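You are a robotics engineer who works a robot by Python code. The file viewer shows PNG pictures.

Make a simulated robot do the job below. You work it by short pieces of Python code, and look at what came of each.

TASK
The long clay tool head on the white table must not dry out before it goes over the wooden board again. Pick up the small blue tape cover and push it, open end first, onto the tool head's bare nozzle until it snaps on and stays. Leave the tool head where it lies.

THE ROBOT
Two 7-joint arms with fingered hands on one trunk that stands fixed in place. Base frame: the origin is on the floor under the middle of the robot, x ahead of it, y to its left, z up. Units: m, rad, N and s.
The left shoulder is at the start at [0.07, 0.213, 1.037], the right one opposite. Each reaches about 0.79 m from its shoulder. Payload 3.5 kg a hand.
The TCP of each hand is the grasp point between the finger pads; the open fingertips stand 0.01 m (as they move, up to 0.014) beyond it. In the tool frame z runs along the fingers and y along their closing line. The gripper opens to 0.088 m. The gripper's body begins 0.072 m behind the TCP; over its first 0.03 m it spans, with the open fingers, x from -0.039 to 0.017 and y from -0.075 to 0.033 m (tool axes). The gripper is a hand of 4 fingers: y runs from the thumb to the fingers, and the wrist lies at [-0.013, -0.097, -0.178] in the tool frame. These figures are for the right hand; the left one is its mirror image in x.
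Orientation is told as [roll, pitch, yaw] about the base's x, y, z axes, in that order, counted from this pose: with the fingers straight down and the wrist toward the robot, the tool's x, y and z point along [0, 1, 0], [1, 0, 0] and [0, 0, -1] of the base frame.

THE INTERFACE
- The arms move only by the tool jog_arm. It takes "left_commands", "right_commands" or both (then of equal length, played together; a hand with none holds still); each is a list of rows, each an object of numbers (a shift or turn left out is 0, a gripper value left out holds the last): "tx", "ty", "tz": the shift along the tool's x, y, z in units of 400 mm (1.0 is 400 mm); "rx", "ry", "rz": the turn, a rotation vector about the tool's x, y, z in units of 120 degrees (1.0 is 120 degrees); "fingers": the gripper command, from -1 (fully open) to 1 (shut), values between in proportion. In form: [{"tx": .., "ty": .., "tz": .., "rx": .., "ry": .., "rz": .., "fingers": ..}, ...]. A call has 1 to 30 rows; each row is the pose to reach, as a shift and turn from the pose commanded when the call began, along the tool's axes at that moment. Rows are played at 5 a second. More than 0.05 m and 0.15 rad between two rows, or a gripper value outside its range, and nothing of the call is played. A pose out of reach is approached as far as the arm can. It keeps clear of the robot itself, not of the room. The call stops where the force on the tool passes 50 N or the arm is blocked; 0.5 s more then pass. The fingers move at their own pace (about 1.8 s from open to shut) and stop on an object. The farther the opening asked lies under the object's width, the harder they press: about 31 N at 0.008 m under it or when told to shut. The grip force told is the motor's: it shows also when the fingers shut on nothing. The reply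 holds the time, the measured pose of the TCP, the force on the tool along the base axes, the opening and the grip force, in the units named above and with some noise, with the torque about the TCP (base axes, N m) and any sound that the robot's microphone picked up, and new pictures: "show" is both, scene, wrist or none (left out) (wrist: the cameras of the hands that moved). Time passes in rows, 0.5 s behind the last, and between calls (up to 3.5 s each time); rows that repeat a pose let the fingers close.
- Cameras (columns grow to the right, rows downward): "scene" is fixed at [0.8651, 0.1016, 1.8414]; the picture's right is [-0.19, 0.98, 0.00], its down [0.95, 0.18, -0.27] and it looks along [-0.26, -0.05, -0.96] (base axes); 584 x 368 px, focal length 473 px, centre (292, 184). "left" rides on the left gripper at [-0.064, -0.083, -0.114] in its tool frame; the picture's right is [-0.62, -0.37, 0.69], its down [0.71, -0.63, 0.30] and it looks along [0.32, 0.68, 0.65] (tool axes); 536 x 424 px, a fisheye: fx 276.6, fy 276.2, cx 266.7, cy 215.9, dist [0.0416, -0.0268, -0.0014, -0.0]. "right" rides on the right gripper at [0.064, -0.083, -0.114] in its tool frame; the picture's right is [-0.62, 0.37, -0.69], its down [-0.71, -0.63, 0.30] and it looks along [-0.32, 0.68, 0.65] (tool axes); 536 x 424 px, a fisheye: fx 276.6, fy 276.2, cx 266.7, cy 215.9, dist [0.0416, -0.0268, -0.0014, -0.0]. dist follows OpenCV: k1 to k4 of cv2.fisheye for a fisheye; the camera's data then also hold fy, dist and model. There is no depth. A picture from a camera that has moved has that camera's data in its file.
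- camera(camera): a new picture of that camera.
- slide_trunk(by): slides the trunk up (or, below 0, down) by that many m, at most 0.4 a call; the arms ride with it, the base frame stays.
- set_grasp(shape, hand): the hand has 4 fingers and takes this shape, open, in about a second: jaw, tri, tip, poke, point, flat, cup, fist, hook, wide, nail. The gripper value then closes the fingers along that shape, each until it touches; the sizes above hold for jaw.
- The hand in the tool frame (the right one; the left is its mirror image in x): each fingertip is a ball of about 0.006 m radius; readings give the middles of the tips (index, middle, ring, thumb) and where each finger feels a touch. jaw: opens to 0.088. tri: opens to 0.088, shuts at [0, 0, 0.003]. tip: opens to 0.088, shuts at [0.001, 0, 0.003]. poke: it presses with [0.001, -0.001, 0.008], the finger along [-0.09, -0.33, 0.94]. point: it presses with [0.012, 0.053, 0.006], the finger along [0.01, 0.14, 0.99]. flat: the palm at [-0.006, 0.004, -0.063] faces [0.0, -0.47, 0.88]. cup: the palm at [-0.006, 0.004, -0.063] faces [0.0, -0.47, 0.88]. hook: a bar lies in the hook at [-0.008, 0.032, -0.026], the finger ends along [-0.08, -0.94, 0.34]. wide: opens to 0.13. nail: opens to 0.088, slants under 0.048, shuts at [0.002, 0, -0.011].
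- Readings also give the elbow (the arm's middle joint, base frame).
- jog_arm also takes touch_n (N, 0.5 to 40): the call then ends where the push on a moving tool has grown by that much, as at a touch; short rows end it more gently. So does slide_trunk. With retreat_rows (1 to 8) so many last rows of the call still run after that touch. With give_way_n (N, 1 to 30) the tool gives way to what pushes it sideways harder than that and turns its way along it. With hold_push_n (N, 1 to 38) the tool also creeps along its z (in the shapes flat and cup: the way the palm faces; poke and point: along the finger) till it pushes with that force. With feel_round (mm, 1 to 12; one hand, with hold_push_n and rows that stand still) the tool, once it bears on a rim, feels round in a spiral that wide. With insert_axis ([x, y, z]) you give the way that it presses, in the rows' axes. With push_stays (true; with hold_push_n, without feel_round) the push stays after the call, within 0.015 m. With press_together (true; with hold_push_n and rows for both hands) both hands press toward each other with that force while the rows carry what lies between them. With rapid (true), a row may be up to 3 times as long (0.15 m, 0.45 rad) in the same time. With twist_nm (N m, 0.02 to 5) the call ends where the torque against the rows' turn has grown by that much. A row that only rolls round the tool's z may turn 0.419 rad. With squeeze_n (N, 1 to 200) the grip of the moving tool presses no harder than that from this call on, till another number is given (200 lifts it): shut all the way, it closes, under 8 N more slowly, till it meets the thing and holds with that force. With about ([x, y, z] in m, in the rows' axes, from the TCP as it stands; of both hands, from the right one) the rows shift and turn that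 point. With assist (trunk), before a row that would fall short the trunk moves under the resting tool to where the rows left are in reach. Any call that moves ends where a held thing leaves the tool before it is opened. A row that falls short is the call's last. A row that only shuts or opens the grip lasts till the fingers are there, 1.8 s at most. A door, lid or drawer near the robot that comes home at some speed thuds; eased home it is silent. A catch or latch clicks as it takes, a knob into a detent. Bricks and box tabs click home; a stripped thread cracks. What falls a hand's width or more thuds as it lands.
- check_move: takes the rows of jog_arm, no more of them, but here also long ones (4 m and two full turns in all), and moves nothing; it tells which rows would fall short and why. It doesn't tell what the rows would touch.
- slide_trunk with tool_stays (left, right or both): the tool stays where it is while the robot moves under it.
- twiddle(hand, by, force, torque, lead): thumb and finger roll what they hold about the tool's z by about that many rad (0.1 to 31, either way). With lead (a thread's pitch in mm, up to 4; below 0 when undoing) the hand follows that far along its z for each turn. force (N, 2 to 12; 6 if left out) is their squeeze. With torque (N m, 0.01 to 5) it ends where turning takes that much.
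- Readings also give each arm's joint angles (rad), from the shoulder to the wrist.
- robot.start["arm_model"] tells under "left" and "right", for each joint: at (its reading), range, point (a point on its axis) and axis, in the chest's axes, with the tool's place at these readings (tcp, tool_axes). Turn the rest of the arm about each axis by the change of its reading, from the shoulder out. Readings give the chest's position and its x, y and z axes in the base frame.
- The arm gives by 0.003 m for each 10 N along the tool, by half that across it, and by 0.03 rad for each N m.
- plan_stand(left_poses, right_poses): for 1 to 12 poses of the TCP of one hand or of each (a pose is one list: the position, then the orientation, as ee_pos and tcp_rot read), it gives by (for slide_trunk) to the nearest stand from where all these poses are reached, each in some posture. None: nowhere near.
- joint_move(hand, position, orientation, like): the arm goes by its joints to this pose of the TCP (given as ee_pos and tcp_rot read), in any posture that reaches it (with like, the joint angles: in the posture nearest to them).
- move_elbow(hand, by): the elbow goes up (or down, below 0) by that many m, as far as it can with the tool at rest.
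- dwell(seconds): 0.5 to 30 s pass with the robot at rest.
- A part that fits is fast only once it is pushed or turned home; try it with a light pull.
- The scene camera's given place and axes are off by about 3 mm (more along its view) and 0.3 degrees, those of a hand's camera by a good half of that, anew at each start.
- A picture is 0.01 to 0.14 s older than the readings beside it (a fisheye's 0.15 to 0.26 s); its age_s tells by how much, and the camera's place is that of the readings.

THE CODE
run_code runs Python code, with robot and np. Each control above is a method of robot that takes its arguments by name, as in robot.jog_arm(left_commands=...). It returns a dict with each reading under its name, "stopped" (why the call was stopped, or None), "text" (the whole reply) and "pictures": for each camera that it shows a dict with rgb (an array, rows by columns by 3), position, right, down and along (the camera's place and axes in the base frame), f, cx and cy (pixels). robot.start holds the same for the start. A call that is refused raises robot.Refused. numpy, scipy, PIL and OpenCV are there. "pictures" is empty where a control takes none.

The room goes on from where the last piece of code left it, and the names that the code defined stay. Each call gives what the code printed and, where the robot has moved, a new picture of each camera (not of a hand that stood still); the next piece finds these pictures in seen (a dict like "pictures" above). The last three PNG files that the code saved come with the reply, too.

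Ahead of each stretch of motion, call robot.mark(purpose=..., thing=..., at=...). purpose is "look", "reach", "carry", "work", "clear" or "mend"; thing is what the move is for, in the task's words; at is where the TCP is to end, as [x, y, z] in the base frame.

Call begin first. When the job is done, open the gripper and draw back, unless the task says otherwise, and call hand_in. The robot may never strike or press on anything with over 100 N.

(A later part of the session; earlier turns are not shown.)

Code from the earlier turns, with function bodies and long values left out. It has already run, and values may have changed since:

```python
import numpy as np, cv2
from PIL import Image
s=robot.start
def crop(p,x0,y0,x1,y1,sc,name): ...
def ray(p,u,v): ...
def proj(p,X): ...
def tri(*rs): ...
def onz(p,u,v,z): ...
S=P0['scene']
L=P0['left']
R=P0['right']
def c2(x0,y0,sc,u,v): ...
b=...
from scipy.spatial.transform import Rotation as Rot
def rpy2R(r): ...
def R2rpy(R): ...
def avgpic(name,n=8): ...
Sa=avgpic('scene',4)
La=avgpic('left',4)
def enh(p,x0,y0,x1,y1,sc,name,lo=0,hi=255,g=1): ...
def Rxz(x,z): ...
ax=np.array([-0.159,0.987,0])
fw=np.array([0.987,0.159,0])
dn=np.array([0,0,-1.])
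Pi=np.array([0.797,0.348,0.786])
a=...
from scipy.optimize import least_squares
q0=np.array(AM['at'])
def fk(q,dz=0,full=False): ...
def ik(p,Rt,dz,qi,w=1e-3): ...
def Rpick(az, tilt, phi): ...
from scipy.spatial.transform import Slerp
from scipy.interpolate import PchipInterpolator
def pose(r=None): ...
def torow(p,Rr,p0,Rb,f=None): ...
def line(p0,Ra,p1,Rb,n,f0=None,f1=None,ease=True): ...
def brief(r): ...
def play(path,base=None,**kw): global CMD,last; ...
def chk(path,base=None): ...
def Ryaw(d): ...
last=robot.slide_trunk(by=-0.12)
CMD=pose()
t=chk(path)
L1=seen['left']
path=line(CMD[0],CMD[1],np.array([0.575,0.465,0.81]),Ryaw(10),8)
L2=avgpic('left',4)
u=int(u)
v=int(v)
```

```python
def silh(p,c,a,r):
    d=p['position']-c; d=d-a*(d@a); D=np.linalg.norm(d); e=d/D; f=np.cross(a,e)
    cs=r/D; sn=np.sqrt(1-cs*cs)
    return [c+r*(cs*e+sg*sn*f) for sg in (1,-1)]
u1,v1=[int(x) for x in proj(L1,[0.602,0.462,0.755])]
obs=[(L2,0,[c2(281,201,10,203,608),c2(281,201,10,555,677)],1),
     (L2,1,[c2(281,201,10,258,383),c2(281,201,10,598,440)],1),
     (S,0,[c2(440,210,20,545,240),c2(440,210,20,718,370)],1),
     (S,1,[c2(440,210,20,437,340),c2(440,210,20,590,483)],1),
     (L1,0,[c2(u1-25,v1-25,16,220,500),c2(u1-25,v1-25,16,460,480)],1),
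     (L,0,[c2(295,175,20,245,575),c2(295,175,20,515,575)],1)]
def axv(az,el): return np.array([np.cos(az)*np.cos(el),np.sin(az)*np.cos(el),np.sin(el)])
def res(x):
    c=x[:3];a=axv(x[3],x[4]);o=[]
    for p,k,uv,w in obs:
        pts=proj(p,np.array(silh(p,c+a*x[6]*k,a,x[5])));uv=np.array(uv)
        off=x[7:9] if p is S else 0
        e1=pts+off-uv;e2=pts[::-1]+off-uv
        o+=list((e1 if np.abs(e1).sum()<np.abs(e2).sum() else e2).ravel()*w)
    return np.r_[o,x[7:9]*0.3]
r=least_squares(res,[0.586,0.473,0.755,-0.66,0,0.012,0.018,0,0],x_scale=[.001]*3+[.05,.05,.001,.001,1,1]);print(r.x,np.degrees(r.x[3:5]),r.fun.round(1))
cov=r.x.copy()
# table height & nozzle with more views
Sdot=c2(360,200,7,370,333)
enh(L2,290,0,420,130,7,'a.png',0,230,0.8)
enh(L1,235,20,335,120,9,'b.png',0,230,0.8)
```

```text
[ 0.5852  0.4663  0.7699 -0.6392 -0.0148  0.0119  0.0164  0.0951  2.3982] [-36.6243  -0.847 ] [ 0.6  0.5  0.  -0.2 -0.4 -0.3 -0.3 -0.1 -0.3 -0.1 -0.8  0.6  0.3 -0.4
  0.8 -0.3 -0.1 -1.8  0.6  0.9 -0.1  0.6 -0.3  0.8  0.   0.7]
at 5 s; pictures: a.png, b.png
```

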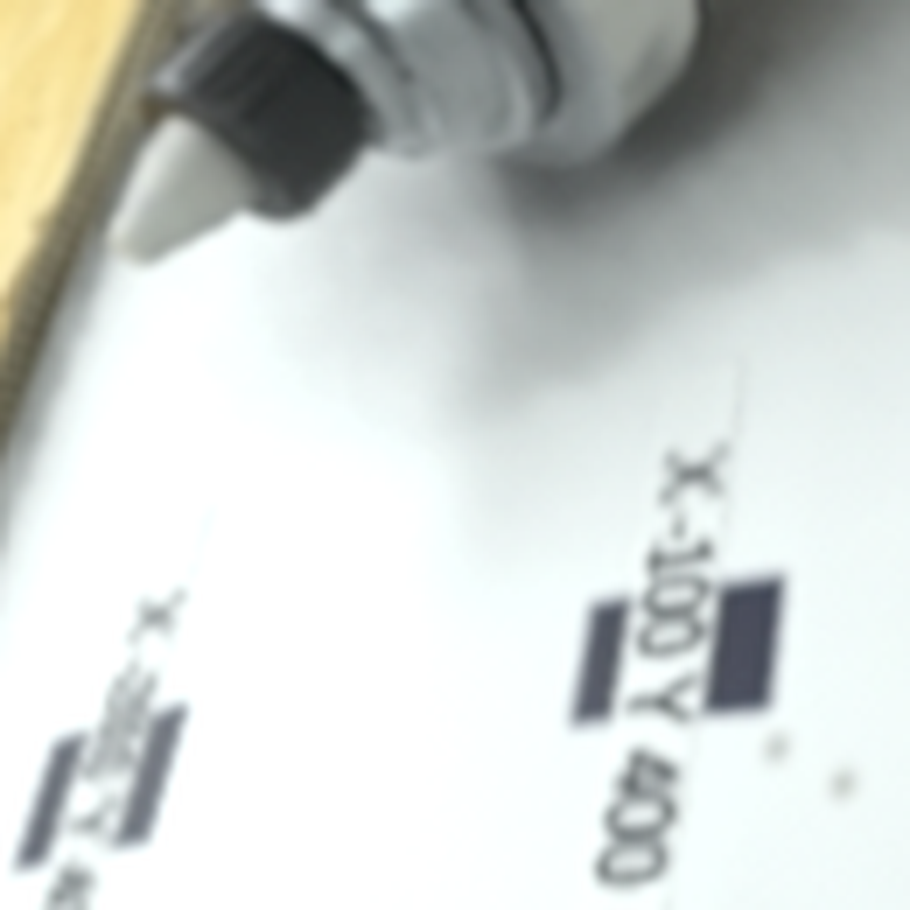

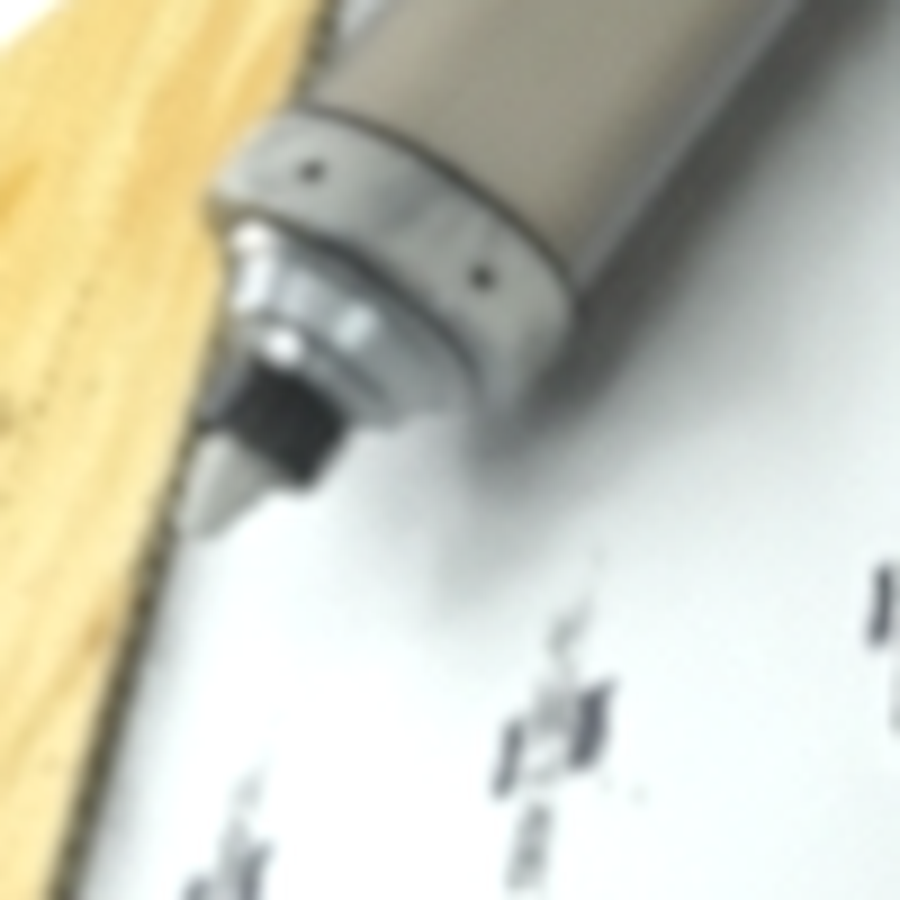

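```python
def rect(p,X,half=0.04,N=450,up=(0,0,1),g=0.7,hi=230):
    X=np.array(X,float);d=X-p['position'];D=np.linalg.norm(d);d/=D
    r=np.cross(d,up);r/=np.linalg.norm(r);dw=np.cross(d,r)
    t=(np.arange(N)+.5)/N*2*half-half
    G=X+t[None,:,None]*r+t[:,None,None]*dw
    uv=proj(p,G).astype(np.float32)
    im=cv2.remap(p['rgb'],uv[...,0],uv[...,1],cv2.INTER_LANCZOS4)
    im=(np.clip(im/hi,0,1)**g*255).astype(np.uint8)
    v=dict(rgb=im,position=p['position'],right=r,down=dw,along=d,f=D*N/(2*half),cx=N/2-.5,cy=N/2-.5)
    return v
Xc=[0.602,0.458,0.76]
Vs=[rect(p,Xc,N=500) for p in (La,L1,L2,Sa)]
for v in Vs: print(v['along'],v['right'])
Image.fromarray(np.vstack([np.hstack([Vs[0]['rgb'],Vs[1]['rgb']]),np.hstack([Vs[2]['rgb'],Vs[3]['rgb']])])).save('a.png')
print('dot',tri(ray(L2,*c2(290,0,7,843,783)),ray(L,*c2(270,60,7,508,573)),ray(L1,*c2(235,20,9,639,796))))
print('dot S',tri(ray(L2,*c2(290,0,7,843,783)),ray(S,*Sdot)))
print('tip',tri(ray(L2,*c2(290,0,7,126,254)),ray(L,*c2(270,60,7,180,350)),ray(L1,*c2(235,20,9,192,532))))
print('tip S',tri(ray(L2,*c2(290,0,7,126,254)),ray(S,*c2(360,200,7,386,746))))
```

```text
[ 0.6496  0.1635 -0.7425] [ 0.244  -0.9698  0.    ]
[ 0.7706  0.1903 -0.6082] [ 0.2397 -0.9708  0.    ]
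[ 0.4716  0.3341 -0.8161] [ 0.5781 -0.816   0.    ]
[-0.2251  0.305  -0.9254] [ 0.8045  0.5939 -0.    ]
dot (array([0.6597, 0.3474, 0.7439]), [0.0007, 0.0015, 0.001])
dot S (array([0.6611, 0.3479, 0.7418]), [0.0005, 0.0005])
tip (array([0.7923, 0.358 , 0.7882]), [0.0016, 0.0026, 0.0015])
tip S (array([0.7957, 0.3588, 0.7858]), [0.0003, 0.0003])
at 5 s; pictures: a.png
```

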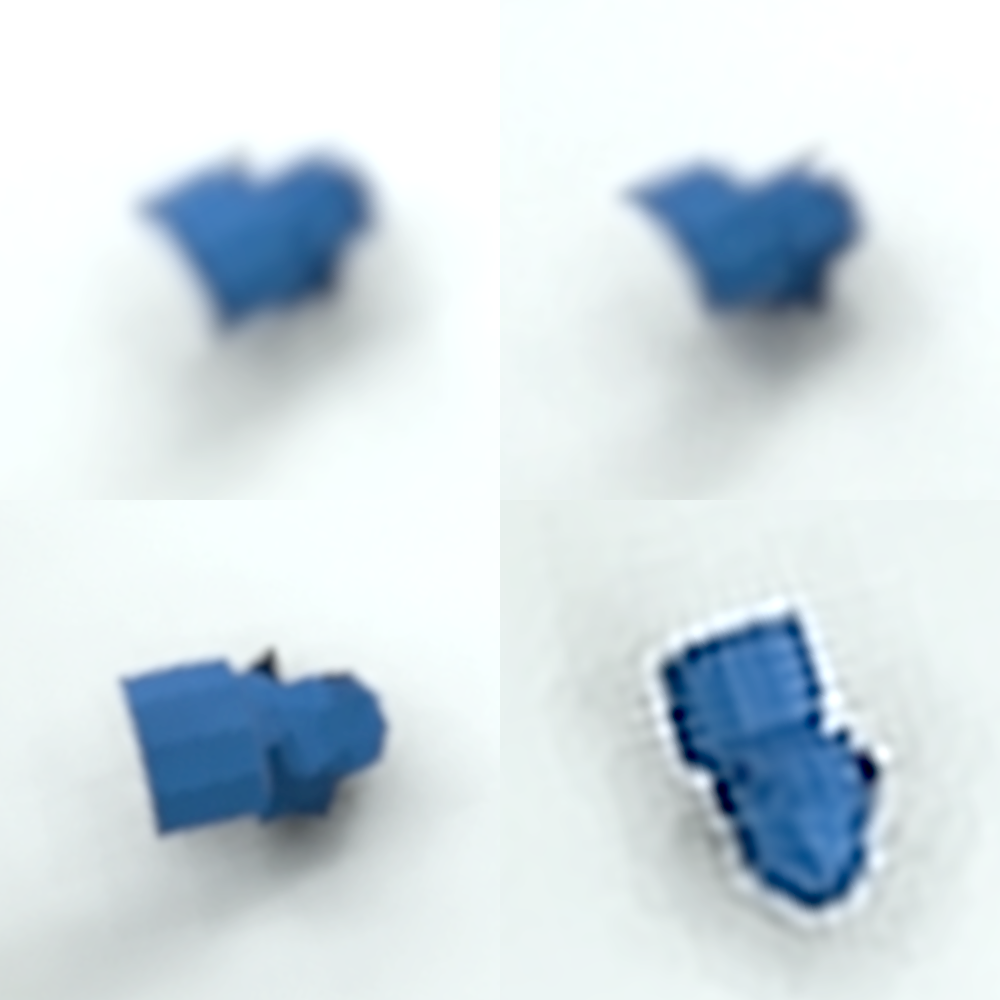

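```python
pts={'farc':[(140,208),(120,192),(122,180),(295,112)],'nearc':[(222,325),(210,310),(160,333),(162,168)],
'dome':[(375,205),(360,222),(388,225),(320,405)],'ear':[None,(315,150),(270,150),(380,255)],'ear0':[(240,155),None,(270,150),(380,255)],
'far2':[(235,160),(208,163),(225,160),(322,220)],'base':[(335,290),(325,310),(330,312),(218,305)]}
for k,uv in pts.items():
    print(k,tri(*[ray(V,*q) for V,q in zip(Vs,uv) if q]), tri(*[ray(V,*q) for V,q in zip(Vs[2:],uv[2:]) if q]))
def bmask(rgb):
    a=rgb.astype(float);return (a[...,0]<135)
g=np.arange(-0.035,0.035,0.0007)
GX,GY,GZ=np.meshgrid(0.602+g,0.458+g,np.arange(0.742,0.795,0.0007),indexing='ij')
G=np.stack([GX,GY,GZ],-1);occ=np.ones(GX.shape,bool)
for V,dil in zip(Vs,[15,15,5,9]):
    m=cv2.dilate(bmask(V['rgb']).astype(np.uint8),np.ones((dil,dil),np.uint8))
    uv=np.clip(proj(V,G).round().astype(int),0,499);occ&=m[uv[...,1],uv[...,0]]>0
import matplotlib;matplotlib.use('Agg');import matplotlib.pyplot as plt
Q=G[occ];a=axv(np.radians(-37),0);b=np.array([-a[1],a[0],0])
fig,axx=plt.subplots(1,3,figsize=(15,6))
axx[0].scatter(Q[:,0],Q[:,1],c=Q[:,2],s=4);axx[1].scatter((Q-Xc)@a,Q[:,2],c=(Q-Xc)@b,s=4);axx[2].scatter((Q-Xc)@b,Q[:,2],c=(Q-Xc)@a,s=4)
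for x in axx:x.set_aspect('equal');x.grid()
plt.tight_layout();plt.savefig('a.png')
```

```text
farc (array([0.596 , 0.4766, 0.7717]), [0.0023, 0.001, 0.0013, 0.0011]) (array([0.596 , 0.4783, 0.7692]), [0.0, 0.0])
nearc (array([0.5822, 0.4591, 0.7625]), [0.0018, 0.0003, 0.0018, 0.0013]) (array([0.582 , 0.4611, 0.7586]), [0.0004, 0.0004])
dome (array([0.6248, 0.4444, 0.7514]), [0.0022, 0.0001, 0.0007, 0.0014]) (array([0.6249, 0.4456, 0.7513]), [0.0003, 0.0003])
ear (array([0.6195, 0.4606, 0.768 ]), [0.0091, 0.0049, 0.0063]) (array([0.62  , 0.4678, 0.7615]), [0.0013, 0.0013])
ear0 (array([0.6198, 0.4663, 0.7625]), [0.0022, 0.0006, 0.0024]) (array([0.62  , 0.4678, 0.7615]), [0.0013, 0.0013])
far2 (array([0.6099, 0.4656, 0.7701]), [0.0031, 0.0012, 0.0023, 0.0008]) (array([0.6098, 0.4675, 0.7673]), [0.0009, 0.0009])
base (array([0.6026, 0.4455, 0.7523]), [0.0016, 0.0022, 0.0025, 0.0041]) (array([0.6027, 0.4456, 0.7554]), [0.003, 0.003])
Traceback (most recent call last):
  File "code10", line 15, in <module>
    import matplotlib;matplotlib.use('Agg');import matplotlib.pyplot as plt
    ^^^^^^^^^^^^^^^^^
ModuleNotFoundError: No module named 'matplotlib'
at 5 s; pictures: none, as the robot has not moved
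```

```python
Q=G[occ];a=axv(np.radians(-37),0);b=np.array([-a[1],a[0],0])
def scat(x,y,c,x0,y0,sc=6000,W=460,H=460):
    im=np.full((H,W,3),255,np.uint8);o=np.argsort(c);cc=((c-c.min())/(np.ptp(c)+1e-9)*255).astype(np.uint8)
    col=cv2.applyColorMap(cc[:,None],cv2.COLORMAP_JET)[:,0,::-1]
    for i in o: cv2.circle(im,(int((x[i]-x0)*sc),H-int((y[i]-y0)*sc)),3,tuple(int(t) for t in col[i]),-1)
    for k in range(0,W,60): im[:,k]=128;im[H-1-k]=128
    return im
A_,B_=(Q-Xc)@a,(Q-Xc)@b
Image.fromarray(np.hstack([scat(A_,B_,Q[:,2],-0.04,-0.04),scat(A_,Q[:,2],-B_,-0.04,0.732),scat(B_,Q[:,2],A_,-0.04,0.732)])).save('a.png')
L2=avgpic('left',12)
V=rect(L2,Xc,half=0.03,N=1000,g=1,hi=255)
x=V['rgb'].astype(float);x=x+1.2*(x-cv2.GaussianBlur(x,(0,0),14))
Image.fromarray(np.clip((x[...,2]-50)/110*255,0,255).astype(np.uint8)).save('b.png')
V=rect(Sa,Xc,half=0.03,N=700,g=1,hi=255)
Image.fromarray(np.clip((V['rgb'][...,2].astype(float)-40)/130*255,0,255).astype(np.uint8)).save('c.png')
```

```text
at 5 s; pictures: a.png, b.png, c.png
```

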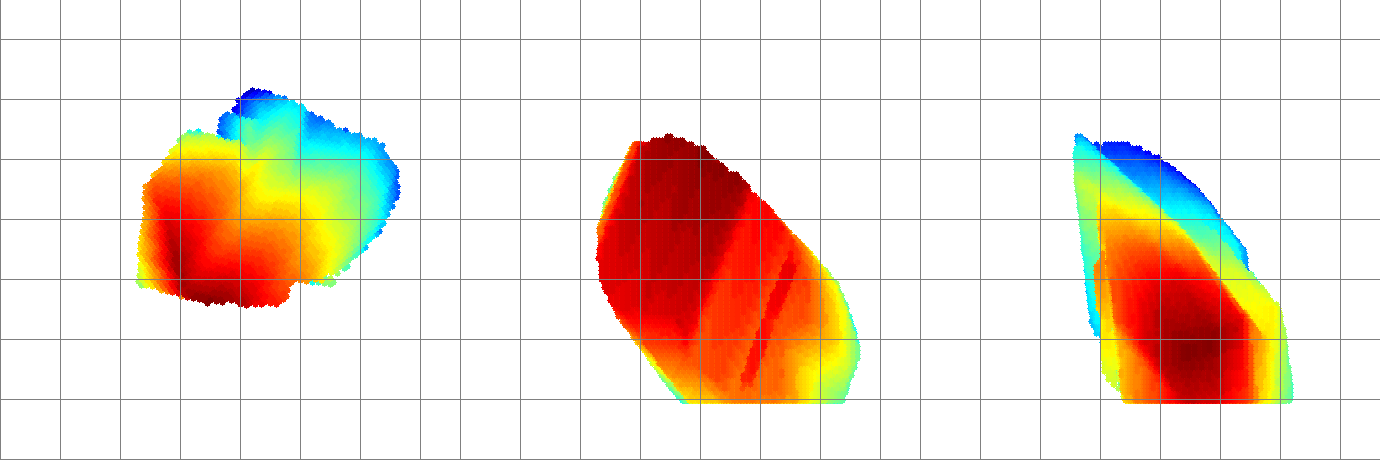

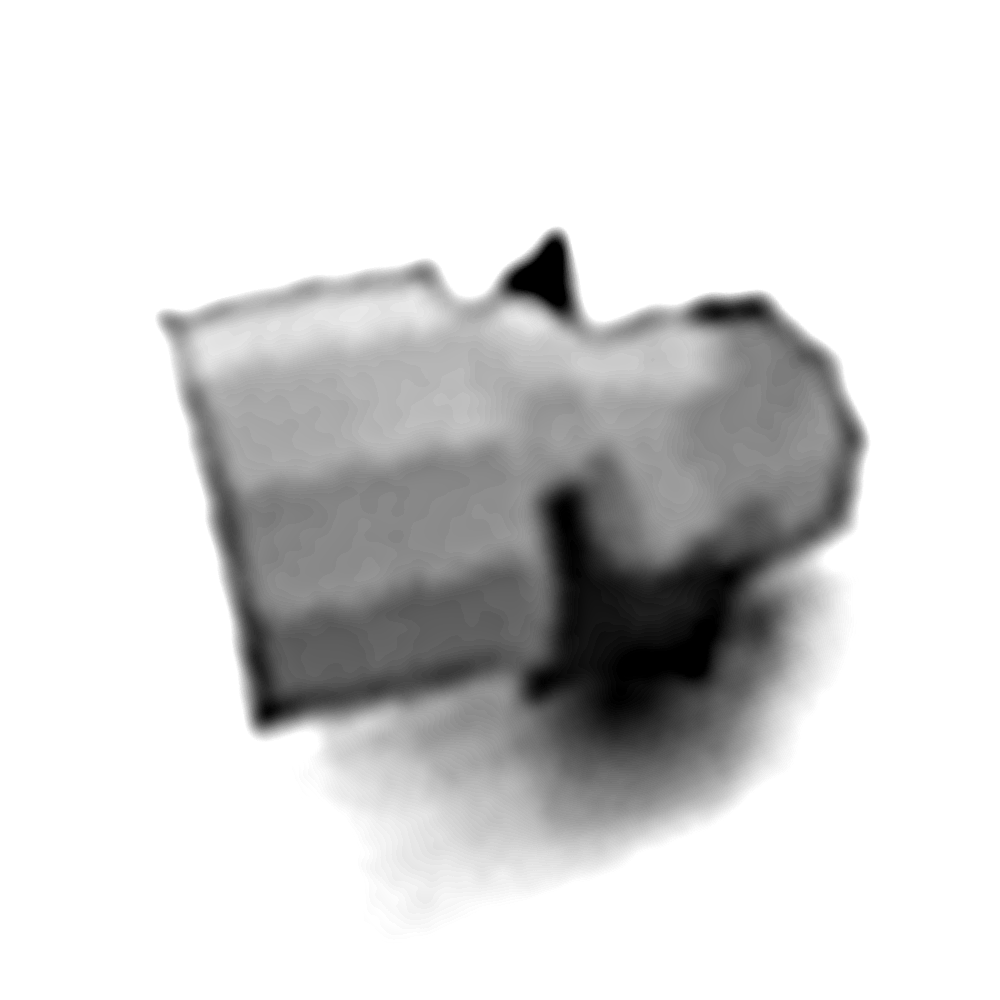

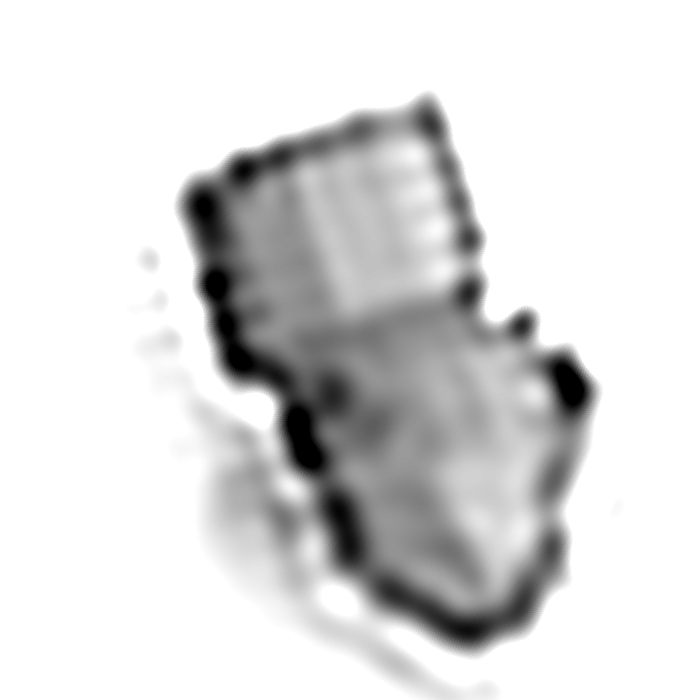

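```python
Xc=np.array(Xc);a=axv(np.radians(-37),0);b=np.array([-a[1],a[0],0])
G1=Xc+a*0.011+b*0.004;G1[2]=0.756;print(G1)
dz=-0.119
q=np.array(last['left_joint angles'])
def follow(seq,q):
    for name,p,Rr in seq:
        p0,Ra=fk(q,dz)
        for pp,RR,_ in line(p0,Ra,p,Rr,5,ease=False): q,e1,e2=ik(pp,RR,dz,q,0.01)
        pts=fk(q,dz,True)[2]
        print(name,q.round(2),round(e1,4),round(e2,3),'elbow',pts[3].round(3),'reach',round(np.linalg.norm(pts[5]-pts[1]),3))
    return q
Qp=np.array([0.54,0.42,0.756])
def Rins(al): 
    a_=np.radians(al);return Rxz(ax,fw*np.cos(a_)+dn*np.sin(a_))
follow([('g1',G1,Ryaw(53)),('set',Qp,Ryaw(118)),('mid',Qp,Ryaw(28)),('g2',Qp,Ryaw(-62)),('pre',Pi+ax*0.05,Rins(48)),('ins',Pi,Rins(48))],q)
pth=[(G1,Ryaw(53),None),(Qp,Ryaw(118),None),(Qp+[0,0,.04],Ryaw(28),None),(Qp,Ryaw(-62),None),(Qp+[0.08,0,0.06],Ryaw(-30),None),(Pi+ax*0.05,Rins(48),None),(Pi,Rins(48),None)]
print(chk(pth))
```

```text
[0.6132 0.4546 0.756 ]
g1 [ 2.11 -0.04 -0.75  1.27 -0.27 -0.41  0.88] 0.0 0.0 elbow [0.334 0.219 1.053] reach 0.506
set [ 2.09 -0.12 -0.59  1.2   0.16 -1.15  1.65] 0.0 0.0 elbow [0.338 0.192 1.043] reach 0.518
mid [ 2.33 -0.08 -0.77  1.75 -0.49 -0.02  0.34] 0.0 0.0 elbow [0.299 0.209 1.107] reach 0.417
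g2 [ 2.05  0.7  -0.24  0.76 -1.22 -0.98 -0.7 ] 0.0 0.0 elbow [0.279 0.407 0.997] reach 0.529
pre [ 1.9   0.39  0.08  0.86 -0.15  0.32 -0.28] 0.0 0.0 elbow [0.338 0.323 0.979] reach 0.559
ins [ 1.91  0.31  0.13  0.92 -0.05  0.37 -0.25] 0.0 0.0 elbow [0.345 0.298 0.987] reach 0.554
every row is in reach
left fingertips at the last pose, as now bent (base frame): [[0.836, 0.349, 0.818], [0.835, 0.364, 0.818], [0.83, 0.377, 0.82], [0.761, 0.342, 0.752]]
at 5 s; pictures: scene
```

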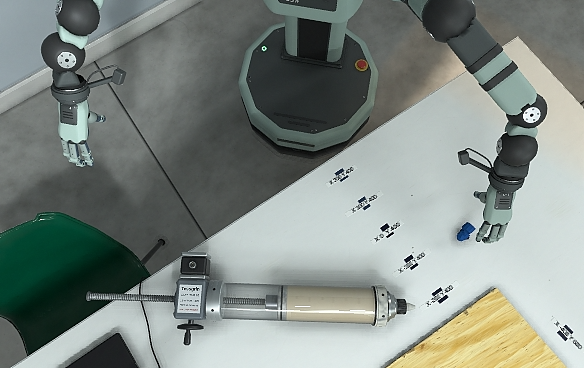

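```python
best=0
for e in np.arange(0.04,0.8,0.1):
  for q5 in np.arange(-1.4,1.41,0.2):
    q=q0.copy();q[3]=e;q[4]=q5;pts=fk(q,0,True)[2];d=np.linalg.norm(pts[5]-pts[1])
    if d>best:best=d;arg=(e,q5)
print(best,arg)
rng=np.random.default_rng(0)
def ms(p,Rr,dz,n=6):
    o=[]
    for i in range(n):
        qi=np.array([1.9,0.3,0,0.8,0,0,0])+rng.normal(size=7)*[.2,.2,1,.1,.6,.6,1.8]
        o.append(ik(p,Rr,dz,qi,0.002))
    return min(o,key=lambda t:t[1]+t[2]*.2)
for al in [0,8,16,24]:
    a_=np.radians(al);Rr=Rxz(-ax,fw*np.cos(a_)+dn*np.sin(a_))
    q,e1,e2=ms(Pi+ax*0.02,Rr,-0.15);print('sup',al,q.round(2),round(e1,4),round(e2,3))
for phi,tilt in [(0,15),(0,25),(-15,15),(-15,20),(-15,25)]:
    q,e1,e2=ms(G1,Rpick(np.radians(-37),np.radians(tilt),np.radians(phi)),-0.1);print('pick',phi,tilt,q.round(2),round(e1,4),round(e2,3))
```

```text
0.5915912625985429 (np.float64(0.24000000000000002), np.float64(-2.220446049250313e-16))
sup 0 [ 1.93  0.37  0.5   0.79  0.35 -0.17  2.58] 0.0 0.0
sup 8 [ 1.92  0.22  0.06  0.62  0.09 -0.5   2.98] 0.0 0.0
sup 16 [ 1.74  0.2   0.07  0.2   0.1  -0.87  2.98] 0.0039 0.015
sup 24 [ 1.76  0.2   0.05  0.2   0.1  -0.98  2.98] 0.0171 0.07
pick 0 15 [ 1.71  0.45  0.12  0.2   0.   -1.71 -2.63] 0.0258 0.13
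pick 0 25 [ 1.72  0.42  0.05  0.2   0.   -1.64 -2.62] 0.0104 0.053
pick -15 15 [ 1.7   0.54  0.3   0.2   0.   -1.68 -2.79] 0.0157 0.08
pick -15 20 [ 1.71  0.52  0.26  0.2   0.   -1.65 -2.8 ] 0.008 0.041
pick -15 25 [ 1.71  0.5   0.22  0.2  -0.   -1.61 -2.81] 0.0003 0.002
at 5 s; pictures: none, as the robot has not moved
```

```python
robot.mark(purpose='reach',thing='blue tape cover',at=[0.613,0.455,0.756])
last=robot.set_grasp(shape='tri',hand='left');print(last['left_fingertips'])
def fv(w): return 1-w/0.044
path=line(CMD[0],CMD[1],G1+[0,0,0.034],Ryaw(53),7,-1,fv(0.052))
brief(play(path))
L3=avgpic('left',8)
V3=rect(L3,Xc,half=0.035,N=900,g=0.7);Image.fromarray(V3['rgb']).save('a.png');print(V3['along'])
```

```text
[[-0.0069, 0.0483, 0.0013], [0.0069, 0.0499, 0.0036], [0.0214, -0.0057, -0.0445], [-0.0001, -0.0501, 0.0009]]
stopped None
clock 7.6
left_ee_pos [0.6139, 0.4553, 0.79]
left_tcp_rot [-0.006, 0.001, 0.931]
left_force [0.5, 0.5, -0.5]
left_wrist_torque [0.0, 0.01, -0.02]
left_opening 0.0513
left_grip_force 0.1
left_fingertips [[-0.0066, 0.0322, 0.0035], [0.007, 0.0319, 0.0033], [0.0206, -0.006, -0.0467], [0.0002, -0.031, 0.0033]]
left_joint angles [2.187, -0.051, -0.766, 1.283, -0.293, -0.464, 0.862]
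left_elbow [0.3234, 0.2165, 1.071]
chest position [0.0034, -0.0002, 0.9185]
left joints allow a turn about the tool's z of [1.396, -1.047]
[-0.0738  0.5971 -0.7987]
at 8 s; pictures: scene, left, a.png
```

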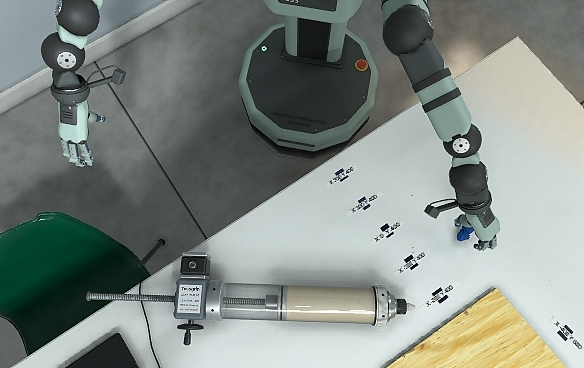

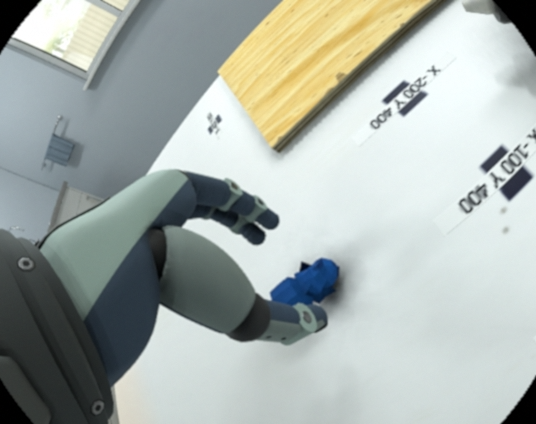

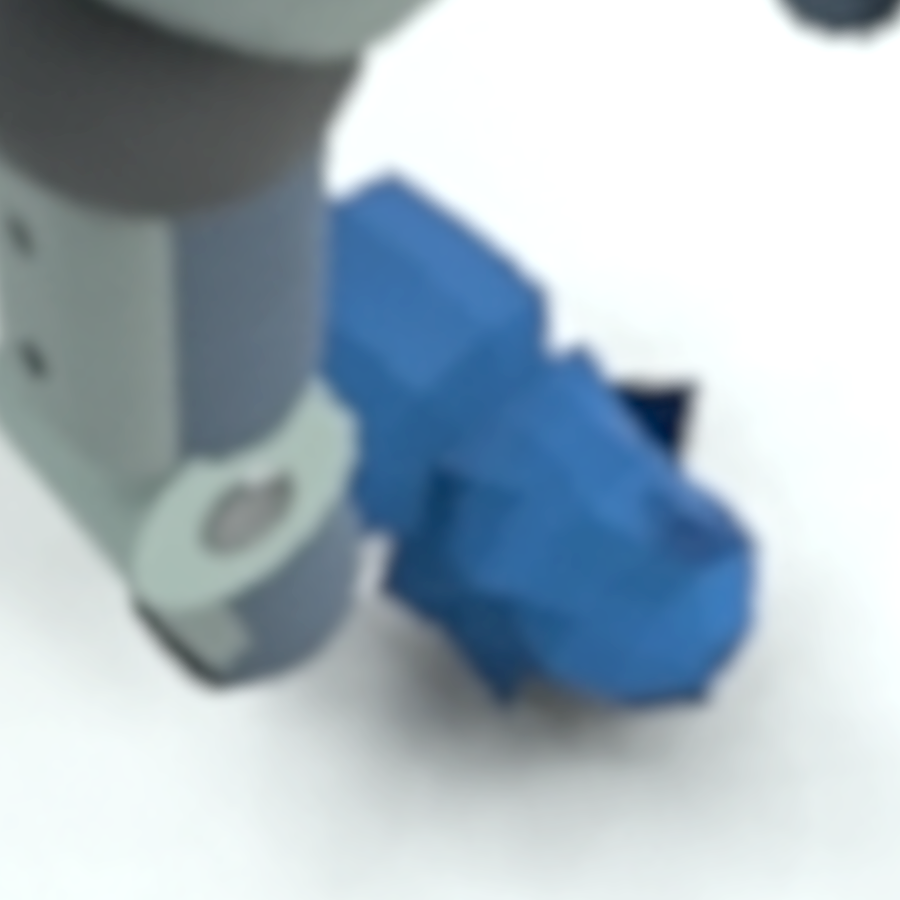

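```python
V2=rect(L2,Xc,half=0.035,N=900);VS=rect(Sa,Xc,half=0.035,N=900)
def cv(u,v,half0,N0): return ((u-N0/2)*half0/N0*900/0.035+450,(v-N0/2)*half0/N0*900/0.035+450)
pp={'farc':[cv(165,316,.03,1000),(392,172),cv(428,98,.03,700)],'far2':[cv(432,264,.03,1000),(545,292),cv(478,300,.03,700)],
'ear':[cv(558,230,.03,1000),(695,382),cv(592,388,.03,700)],'base1':[cv(712,678,.03,1000),(508,708),None],'base2':[cv(530,700,.03,1000),(385,588),None],'dome':[cv(862,440,.03,1000),(730,660),cv(475,640,.03,700)]}
for k,uv in pp.items():
    X,e=tri(*[ray(V,*q) for V,q in zip([V2,V3,VS],uv) if q]);print(k,X,e,'a,b',round((X-Xc)@a,4),round((X-Xc)@b,4))
def circ(c,a,r,n=40):
    e=np.cross(a,[0,0,1]);e/=np.linalg.norm(e);f=np.cross(a,e);t=np.linspace(0,2*np.pi,n)
    return c+r*(np.cos(t)[:,None]*e+np.sin(t)[:,None]*f)
def draw(V,curves,col=(255,0,0)):
    im=V['rgb'].copy()
    for c in curves: cv2.polylines(im,[proj(V,c).round().astype(np.int32)],False,col,1,cv2.LINE_AA)
    return im
c0=Xc+b*0.004;c0[2]=0.754
cur=[circ(c0+a*t,a,r) for t,r in [(0.002,0.012),(0.012,0.0105),(0.022,0.008)]]+[np.array([c0-a*0.02,c0+a*0.027])]
Image.fromarray(np.hstack([cv2.resize(draw(V,cur),(600,600),interpolation=cv2.INTER_AREA) for V in (V2,V3,VS)])).save('a.png')
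```

```text
farc [0.5955 0.4775 0.77  ] [0.0001, 0.0005, 0.0005] a,b -0.0169 0.0116
far2 [0.609  0.4669 0.7684] [0.0009, 0.001, 0.0017] a,b 0.0002 0.0113
ear [0.6208 0.467  0.7604] [0.0002, 0.0003, 0.0003] a,b 0.0096 0.0185
base1 [0.6083 0.4458 0.7428] [0.0001, 0.0001] a,b 0.0124 -0.006
base2 [0.5975 0.4524 0.7482] [0.0001, 0.0001] a,b -0.0003 -0.0071
dome [0.6247 0.4458 0.7517] [0.0007, 0.0009, 0.0003] a,b 0.0255 0.0039
at 8 s; pictures: a.png
```

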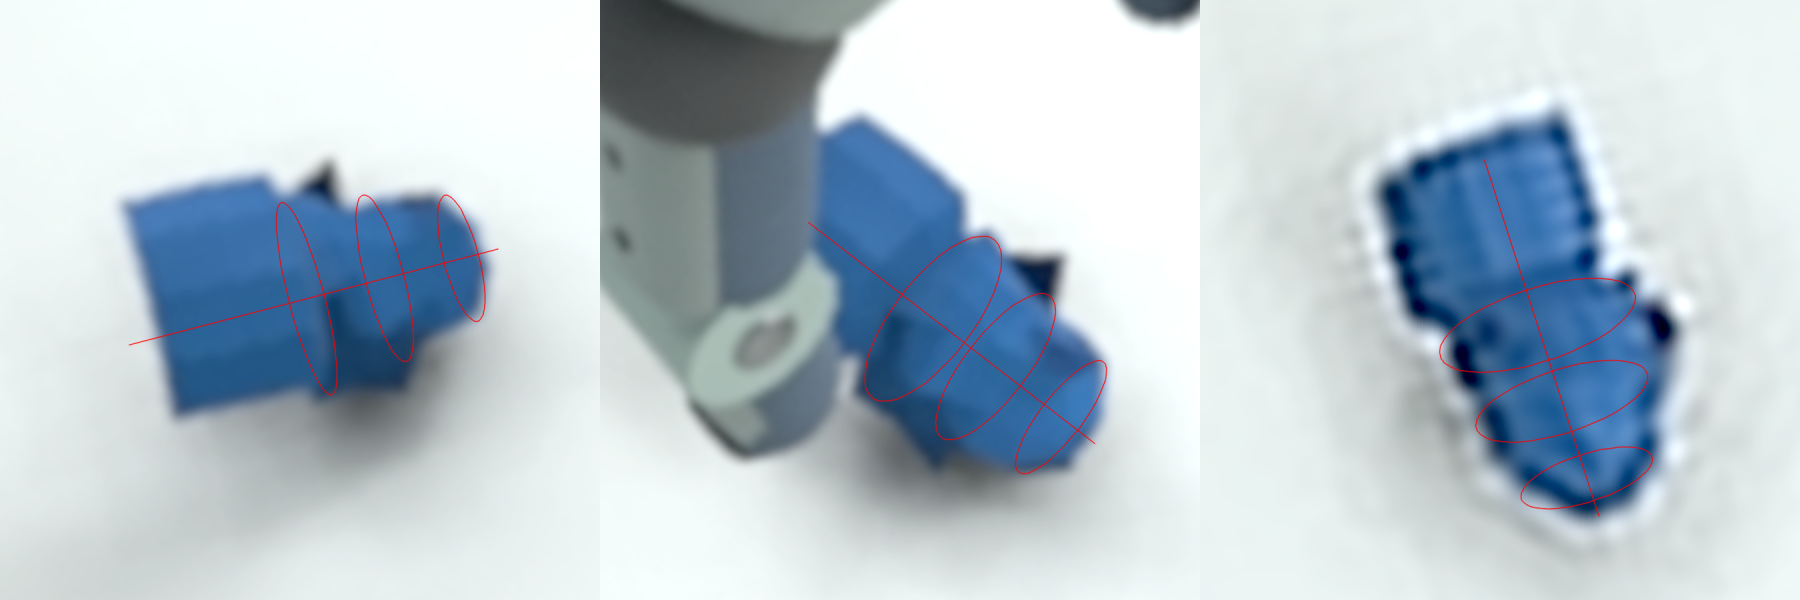

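```python
g=G1.copy();g[2]=0.7548;g[:2]-=[0.0006,0.0005]
path=line(CMD[0],CMD[1],g,Ryaw(53),5,fv(0.052),fv(0.042))
r=play(path,touch_n=4);print(r['stopped'],r['left_ee_pos'],r['left_force'])
if not r['stopped']:
    brief(play([(g,Ryaw(53),1)],squeeze_n=8))
    print(last['text'])
L4=avgpic('left',4)
V4=rect(L4,Xc,half=0.035,N=900,g=0.7);Image.fromarray(draw(V4,cur)).save('a.png')
```

```text
None [0.6114, 0.4543, 0.7544] [0.3, -0.4, 0.7]
stopped None
clock 10.9
left_ee_pos [0.6137, 0.4557, 0.756]
left_tcp_rot [-0.005, -0.002, 0.929]
left_force [0.1, -0.2, 0.2]
left_wrist_torque [-0.01, -0.05, 0.01]
left_opening 0.0138
left_grip_force 4.8
left_fingertips [[-0.0077, 0.0098, 0.0034], [0.0072, 0.0124, 0.0033], [0.0202, -0.0065, -0.0476], [0.001, -0.0204, 0.0028]]
left_joint angles [2.133, -0.047, -0.747, 1.309, -0.265, -0.389, 0.867]
left_elbow [0.3314, 0.2175, 1.0567]
chest position [0.0033, -0.0002, 0.9185]
left_mean force [0.07, 0.0, 0.3]
left_touch [[-0.006, 0.0043, 0.0031], None, None, [0.0005, -0.0138, 0.0028]]
right_mean force [0.08, -0.2, 0.09]
left joints allow a turn about the tool's z of [1.396, -1.047]
clock: 10.9
left_ee_pos: [0.6137, 0.4557, 0.756]
left_tcp_rot: [-0.005, -0.002, 0.929]
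left_force: [0.1, -0.2, 0.2]
left_mean force: [0.07, 0.0, 0.3]
left_wrist_torque: [-0.01, -0.05, 0.01]
left_opening: 0.0138
left_grip_force: 4.8
left_shape: tri
left_fingertips: [[-0.0077, 0.0098, 0.0034], [0.0072, 0.0124, 0.0033], [0.0202, -0.0065, -0.0476], [0.001, -0.0204, 0.0028]]
left_touch: [[-0.006, 0.0043, 0.0031], -, -, [0.0005, -0.0138, 0.0028]]
left_joint angles: [2.133, -0.047, -0.747, 1.309, -0.265, -0.389, 0.867]
left_elbow: [0.3314, 0.2175, 1.0567]
right_ee_pos: [0.5945, -0.3635, 0.9158]
right_tcp_rot: [-0.002, 0.002, 0.001]
right_force: [-0.8, -0.3, -0.5]
right_mean force: [0.08, -0.2, 0.09]
right_wrist_torque: [0.0, 0.0, -0.02]
right_opening: 0.0875
right_grip_force: 0.2
right_shape: jaw
right_fingertips: [[0.0052, 0.0491, 0.0022], [-0.0084, 0.0499, 0.0035], [-0.0232, 0.0503, 0.0005], [-0.0004, -0.05, 0.0017]]
right_joint angles: [2.588, 0.649, 0.545, 1.288, 0.86, -0.485, -0.906]
right_elbow: [0.2177, -0.3763, 1.1117]
left joints allow a turn about the tool's z of: [1.396, -1.047]
trunk travel left (down, up): [-0.48, 0.36]
chest position: [0.0033, -0.0002, 0.9185]
chest axes: [[1.0, 0.0, -0.0036], [0.0, 1.0, 0.0004], [0.0036, -0.0004, 1.0]]
at 11 s; pictures: scene, left, a.png
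```

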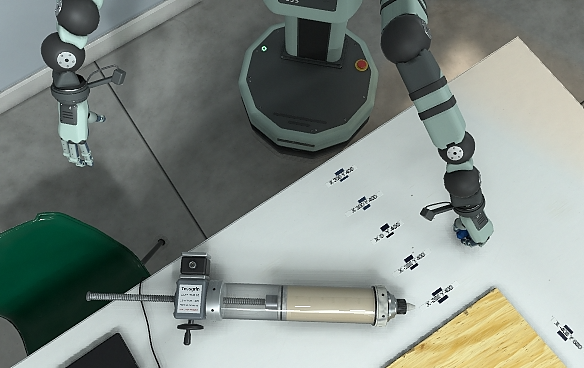

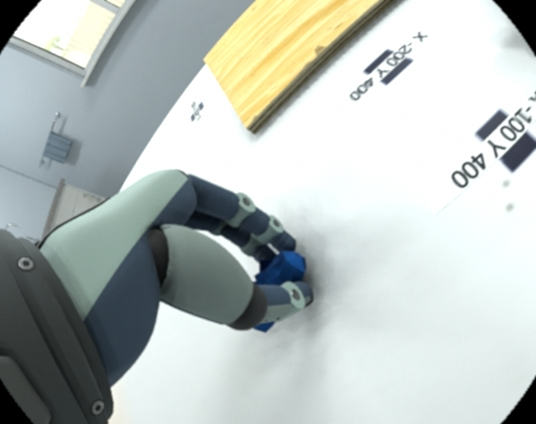

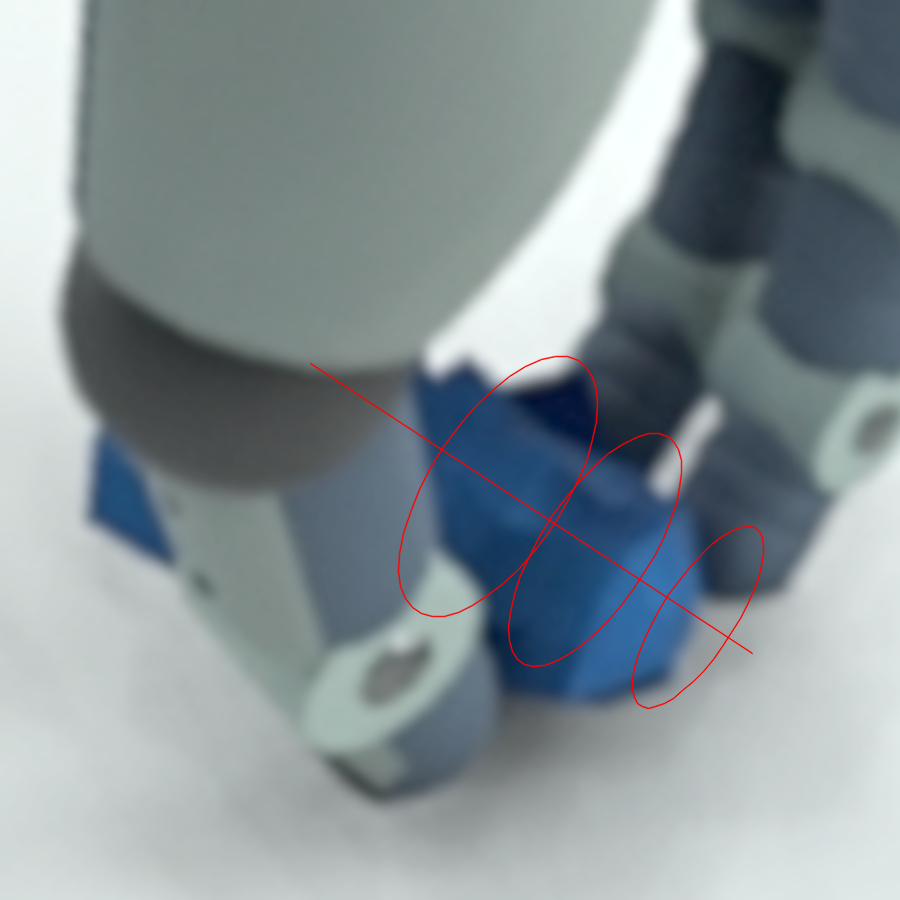

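```python
def spline(way,n,ease=0.5):
    # way: list of (u,p,yaw_deg/or R,f); smooth path through them
    us=[w[0] for w in way];P=PchipInterpolator(us,[w[1] for w in way]);SL=Slerp(us,Rot.from_matrix([w[2] for w in way]))
    F=None if way[0][3] is None else PchipInterpolator(us,[w[3] for w in way])
    out=[]
    for i in range(1,n+1):
        u=i/n;u=(1-ease)*u+ease*(0.5-0.5*np.cos(np.pi*u));u=min(u,1)
        out.append((P(u),SL(u).as_matrix(),None if F is None else float(np.clip(F(u),-1,1))))
    return out
def steps(path,base=None):
    p,Rr=base or CMD;m=[0,0]
    for a_,b_,_ in path:
        m=[max(m[0],np.linalg.norm(a_-p)),max(m[1],Rot.from_matrix(Rr.T@b_).magnitude())];p,Rr=a_,b_
    return m
Qp=np.array([0.545,0.42,0.7548])
robot.mark(purpose='carry',thing='blue tape cover (turn it on the table for a grip that reaches the nozzle)',at=list(Qp))
way=[(0,CMD[0],CMD[1],None),(0.15,CMD[0]+[-0.003,-0.001,0.012],Ryaw(57),None),(0.55,(CMD[0]+Qp)/2+[0,0,0.02],Ryaw(88),None),(1,Qp+[0,0,0.006],Ryaw(120),None)]
path=spline(way,12,0.3);print(steps(path));t=chk(path);print(t)
if t.startswith('every row'):
    brief(play(path))
    L5=avgpic('left',4)
    p,Rr=pose();V5=rect(L5,p+Rr@[0.011,-0.004,-0.004],half=0.035,N=900,g=0.7);Image.fromarray(V5['rgb']).save('a.png')
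```

```text
[np.float64(0.010081490733187082), 0.13141639395849236]
every row is in reach
left fingertips at the last pose, as now bent (base frame): [[0.548, 0.431, 0.757], [0.533, 0.427, 0.758], [0.531, 0.405, 0.808], [0.555, 0.402, 0.758]]
stopped None
clock 13.8
left_ee_pos [0.5439, 0.4187, 0.7613]
left_tcp_rot [-0.001, -0.002, 2.095]
left_force [0.5, -0.2, 0.4]
left_wrist_torque [0.01, 0.01, 0.04]
left_opening 0.0141
left_grip_force 8.3
left_fingertips [[-0.007, 0.0091, 0.0032], [0.0065, 0.011, 0.0026], [0.0216, -0.0041, -0.0543], [-0.0004, -0.0173, 0.0023]]
left_joint angles [2.089, -0.113, -0.567, 1.162, 0.222, -1.192, 1.63]
left_elbow [0.3388, 0.1929, 1.0432]
chest position [0.0034, -0.0003, 0.9185]
left_touch [[-0.0075, 0.0045, 0.0013], [0.0068, 0.007, 0.0026], None, [0.0008, -0.0126, 0.0019]]
left joints allow a turn about the tool's z of [2.967, -0.698]
at 14 s; pictures: scene, left, a.png
```

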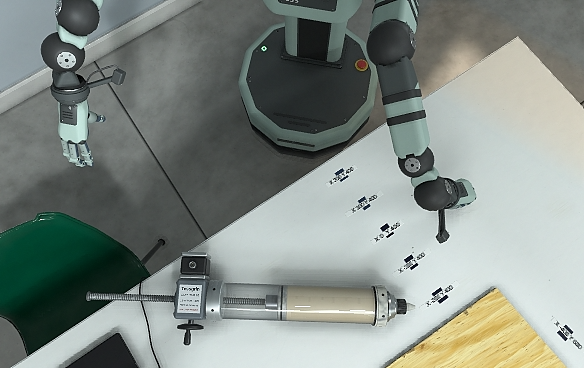

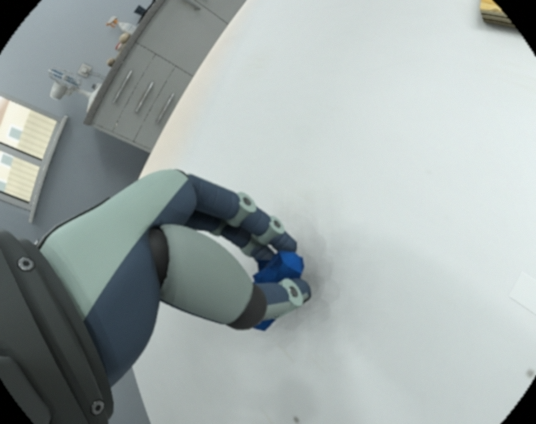

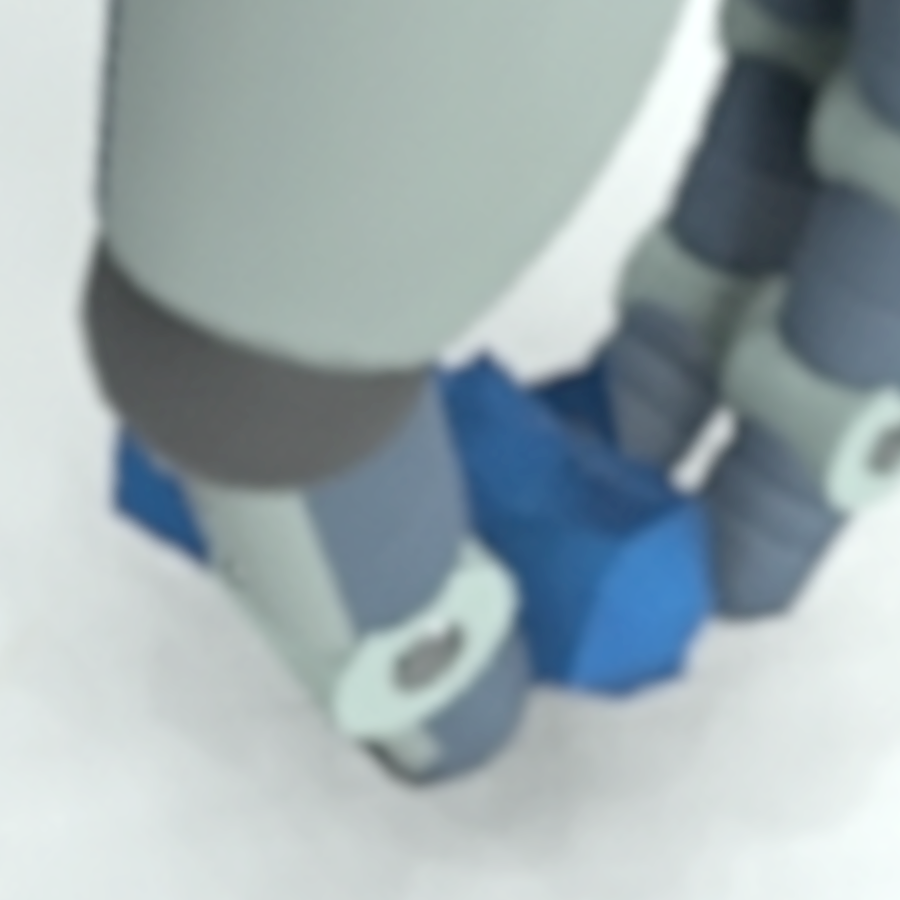

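```python
r=play(line(CMD[0],CMD[1],Qp+[0,0,-0.0002],Ryaw(120),2),touch_n=2);print(r['stopped'],r['left_ee_pos'],r['left_force'],r.get('left_touch'))
pset=CMD[0].copy()
robot.mark(purpose='reach',thing='blue tape cover (second grip, from the other side)',at=list(Qp))
path=[(pset,Ryaw(120),fv(0.024)),(pset,Ryaw(120),fv(0.034)),(pset+[0,0,0.003],Ryaw(120),fv(0.044))]
way=[(0,pset+[0,0,0.003],Ryaw(120),fv(0.044)),(0.12,pset+[0,0,0.022],Ryaw(112),fv(0.054)),(0.3,pset+[0,0,0.036],Ryaw(85),fv(0.06)),(0.65,pset+[0,0,0.04],Ryaw(32),fv(0.06)),(1,pset+[0,0,0.04],Ryaw(-20),fv(0.06))]
path+=spline(way,19,0.1);print(steps(path));t=chk(path);print(t)
if t.startswith('every row'):
    brief(play(path))
    L6=avgpic('left',8);S6=avgpic('scene',3)
    V6=rect(L6,Qp,half=0.04,N=900,g=0.7);Image.fromarray(V6['rgb']).save('a.png')
```

```text
None [0.5448, 0.4195, 0.7541] [0.2, 0.5, -0.3] [[-0.0067, 0.005, 0.001], [0.0071, 0.0067, 0.0026], None, [0.0018, -0.0129, 0.0018]]
[np.float64(0.00875974596460849), 0.1470164056384282]
every row is in reach
left fingertips at the last pose, as now bent (base frame): [[0.551, 0.41, 0.792], [0.558, 0.423, 0.792], [0.549, 0.441, 0.85], [0.529, 0.426, 0.793]]
stopped None
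clock 20.8
left_ee_pos [0.5449, 0.4207, 0.7957]
left_tcp_rot [0.004, 0.004, -0.349]
left_force [-0.4, 0.1, 0.2]
left_wrist_torque [0.01, 0.03, -0.02]
left_opening 0.06
left_grip_force 0.1
left_fingertips [[-0.0076, 0.036, 0.0023], [0.0072, 0.0354, 0.0038], [0.0208, -0.0063, -0.0468], [0.0002, -0.0351, 0.0037]]
left_joint angles [2.358, 0.251, -0.843, 1.407, -1.04, -0.298, -0.356]
left_elbow [0.2807, 0.309, 1.1029]
chest position [0.003, 0.0001, 0.9181]
left joints allow a turn about the tool's z of [0.524, -3.142]
at 21 s; pictures: scene, left, a.png
```

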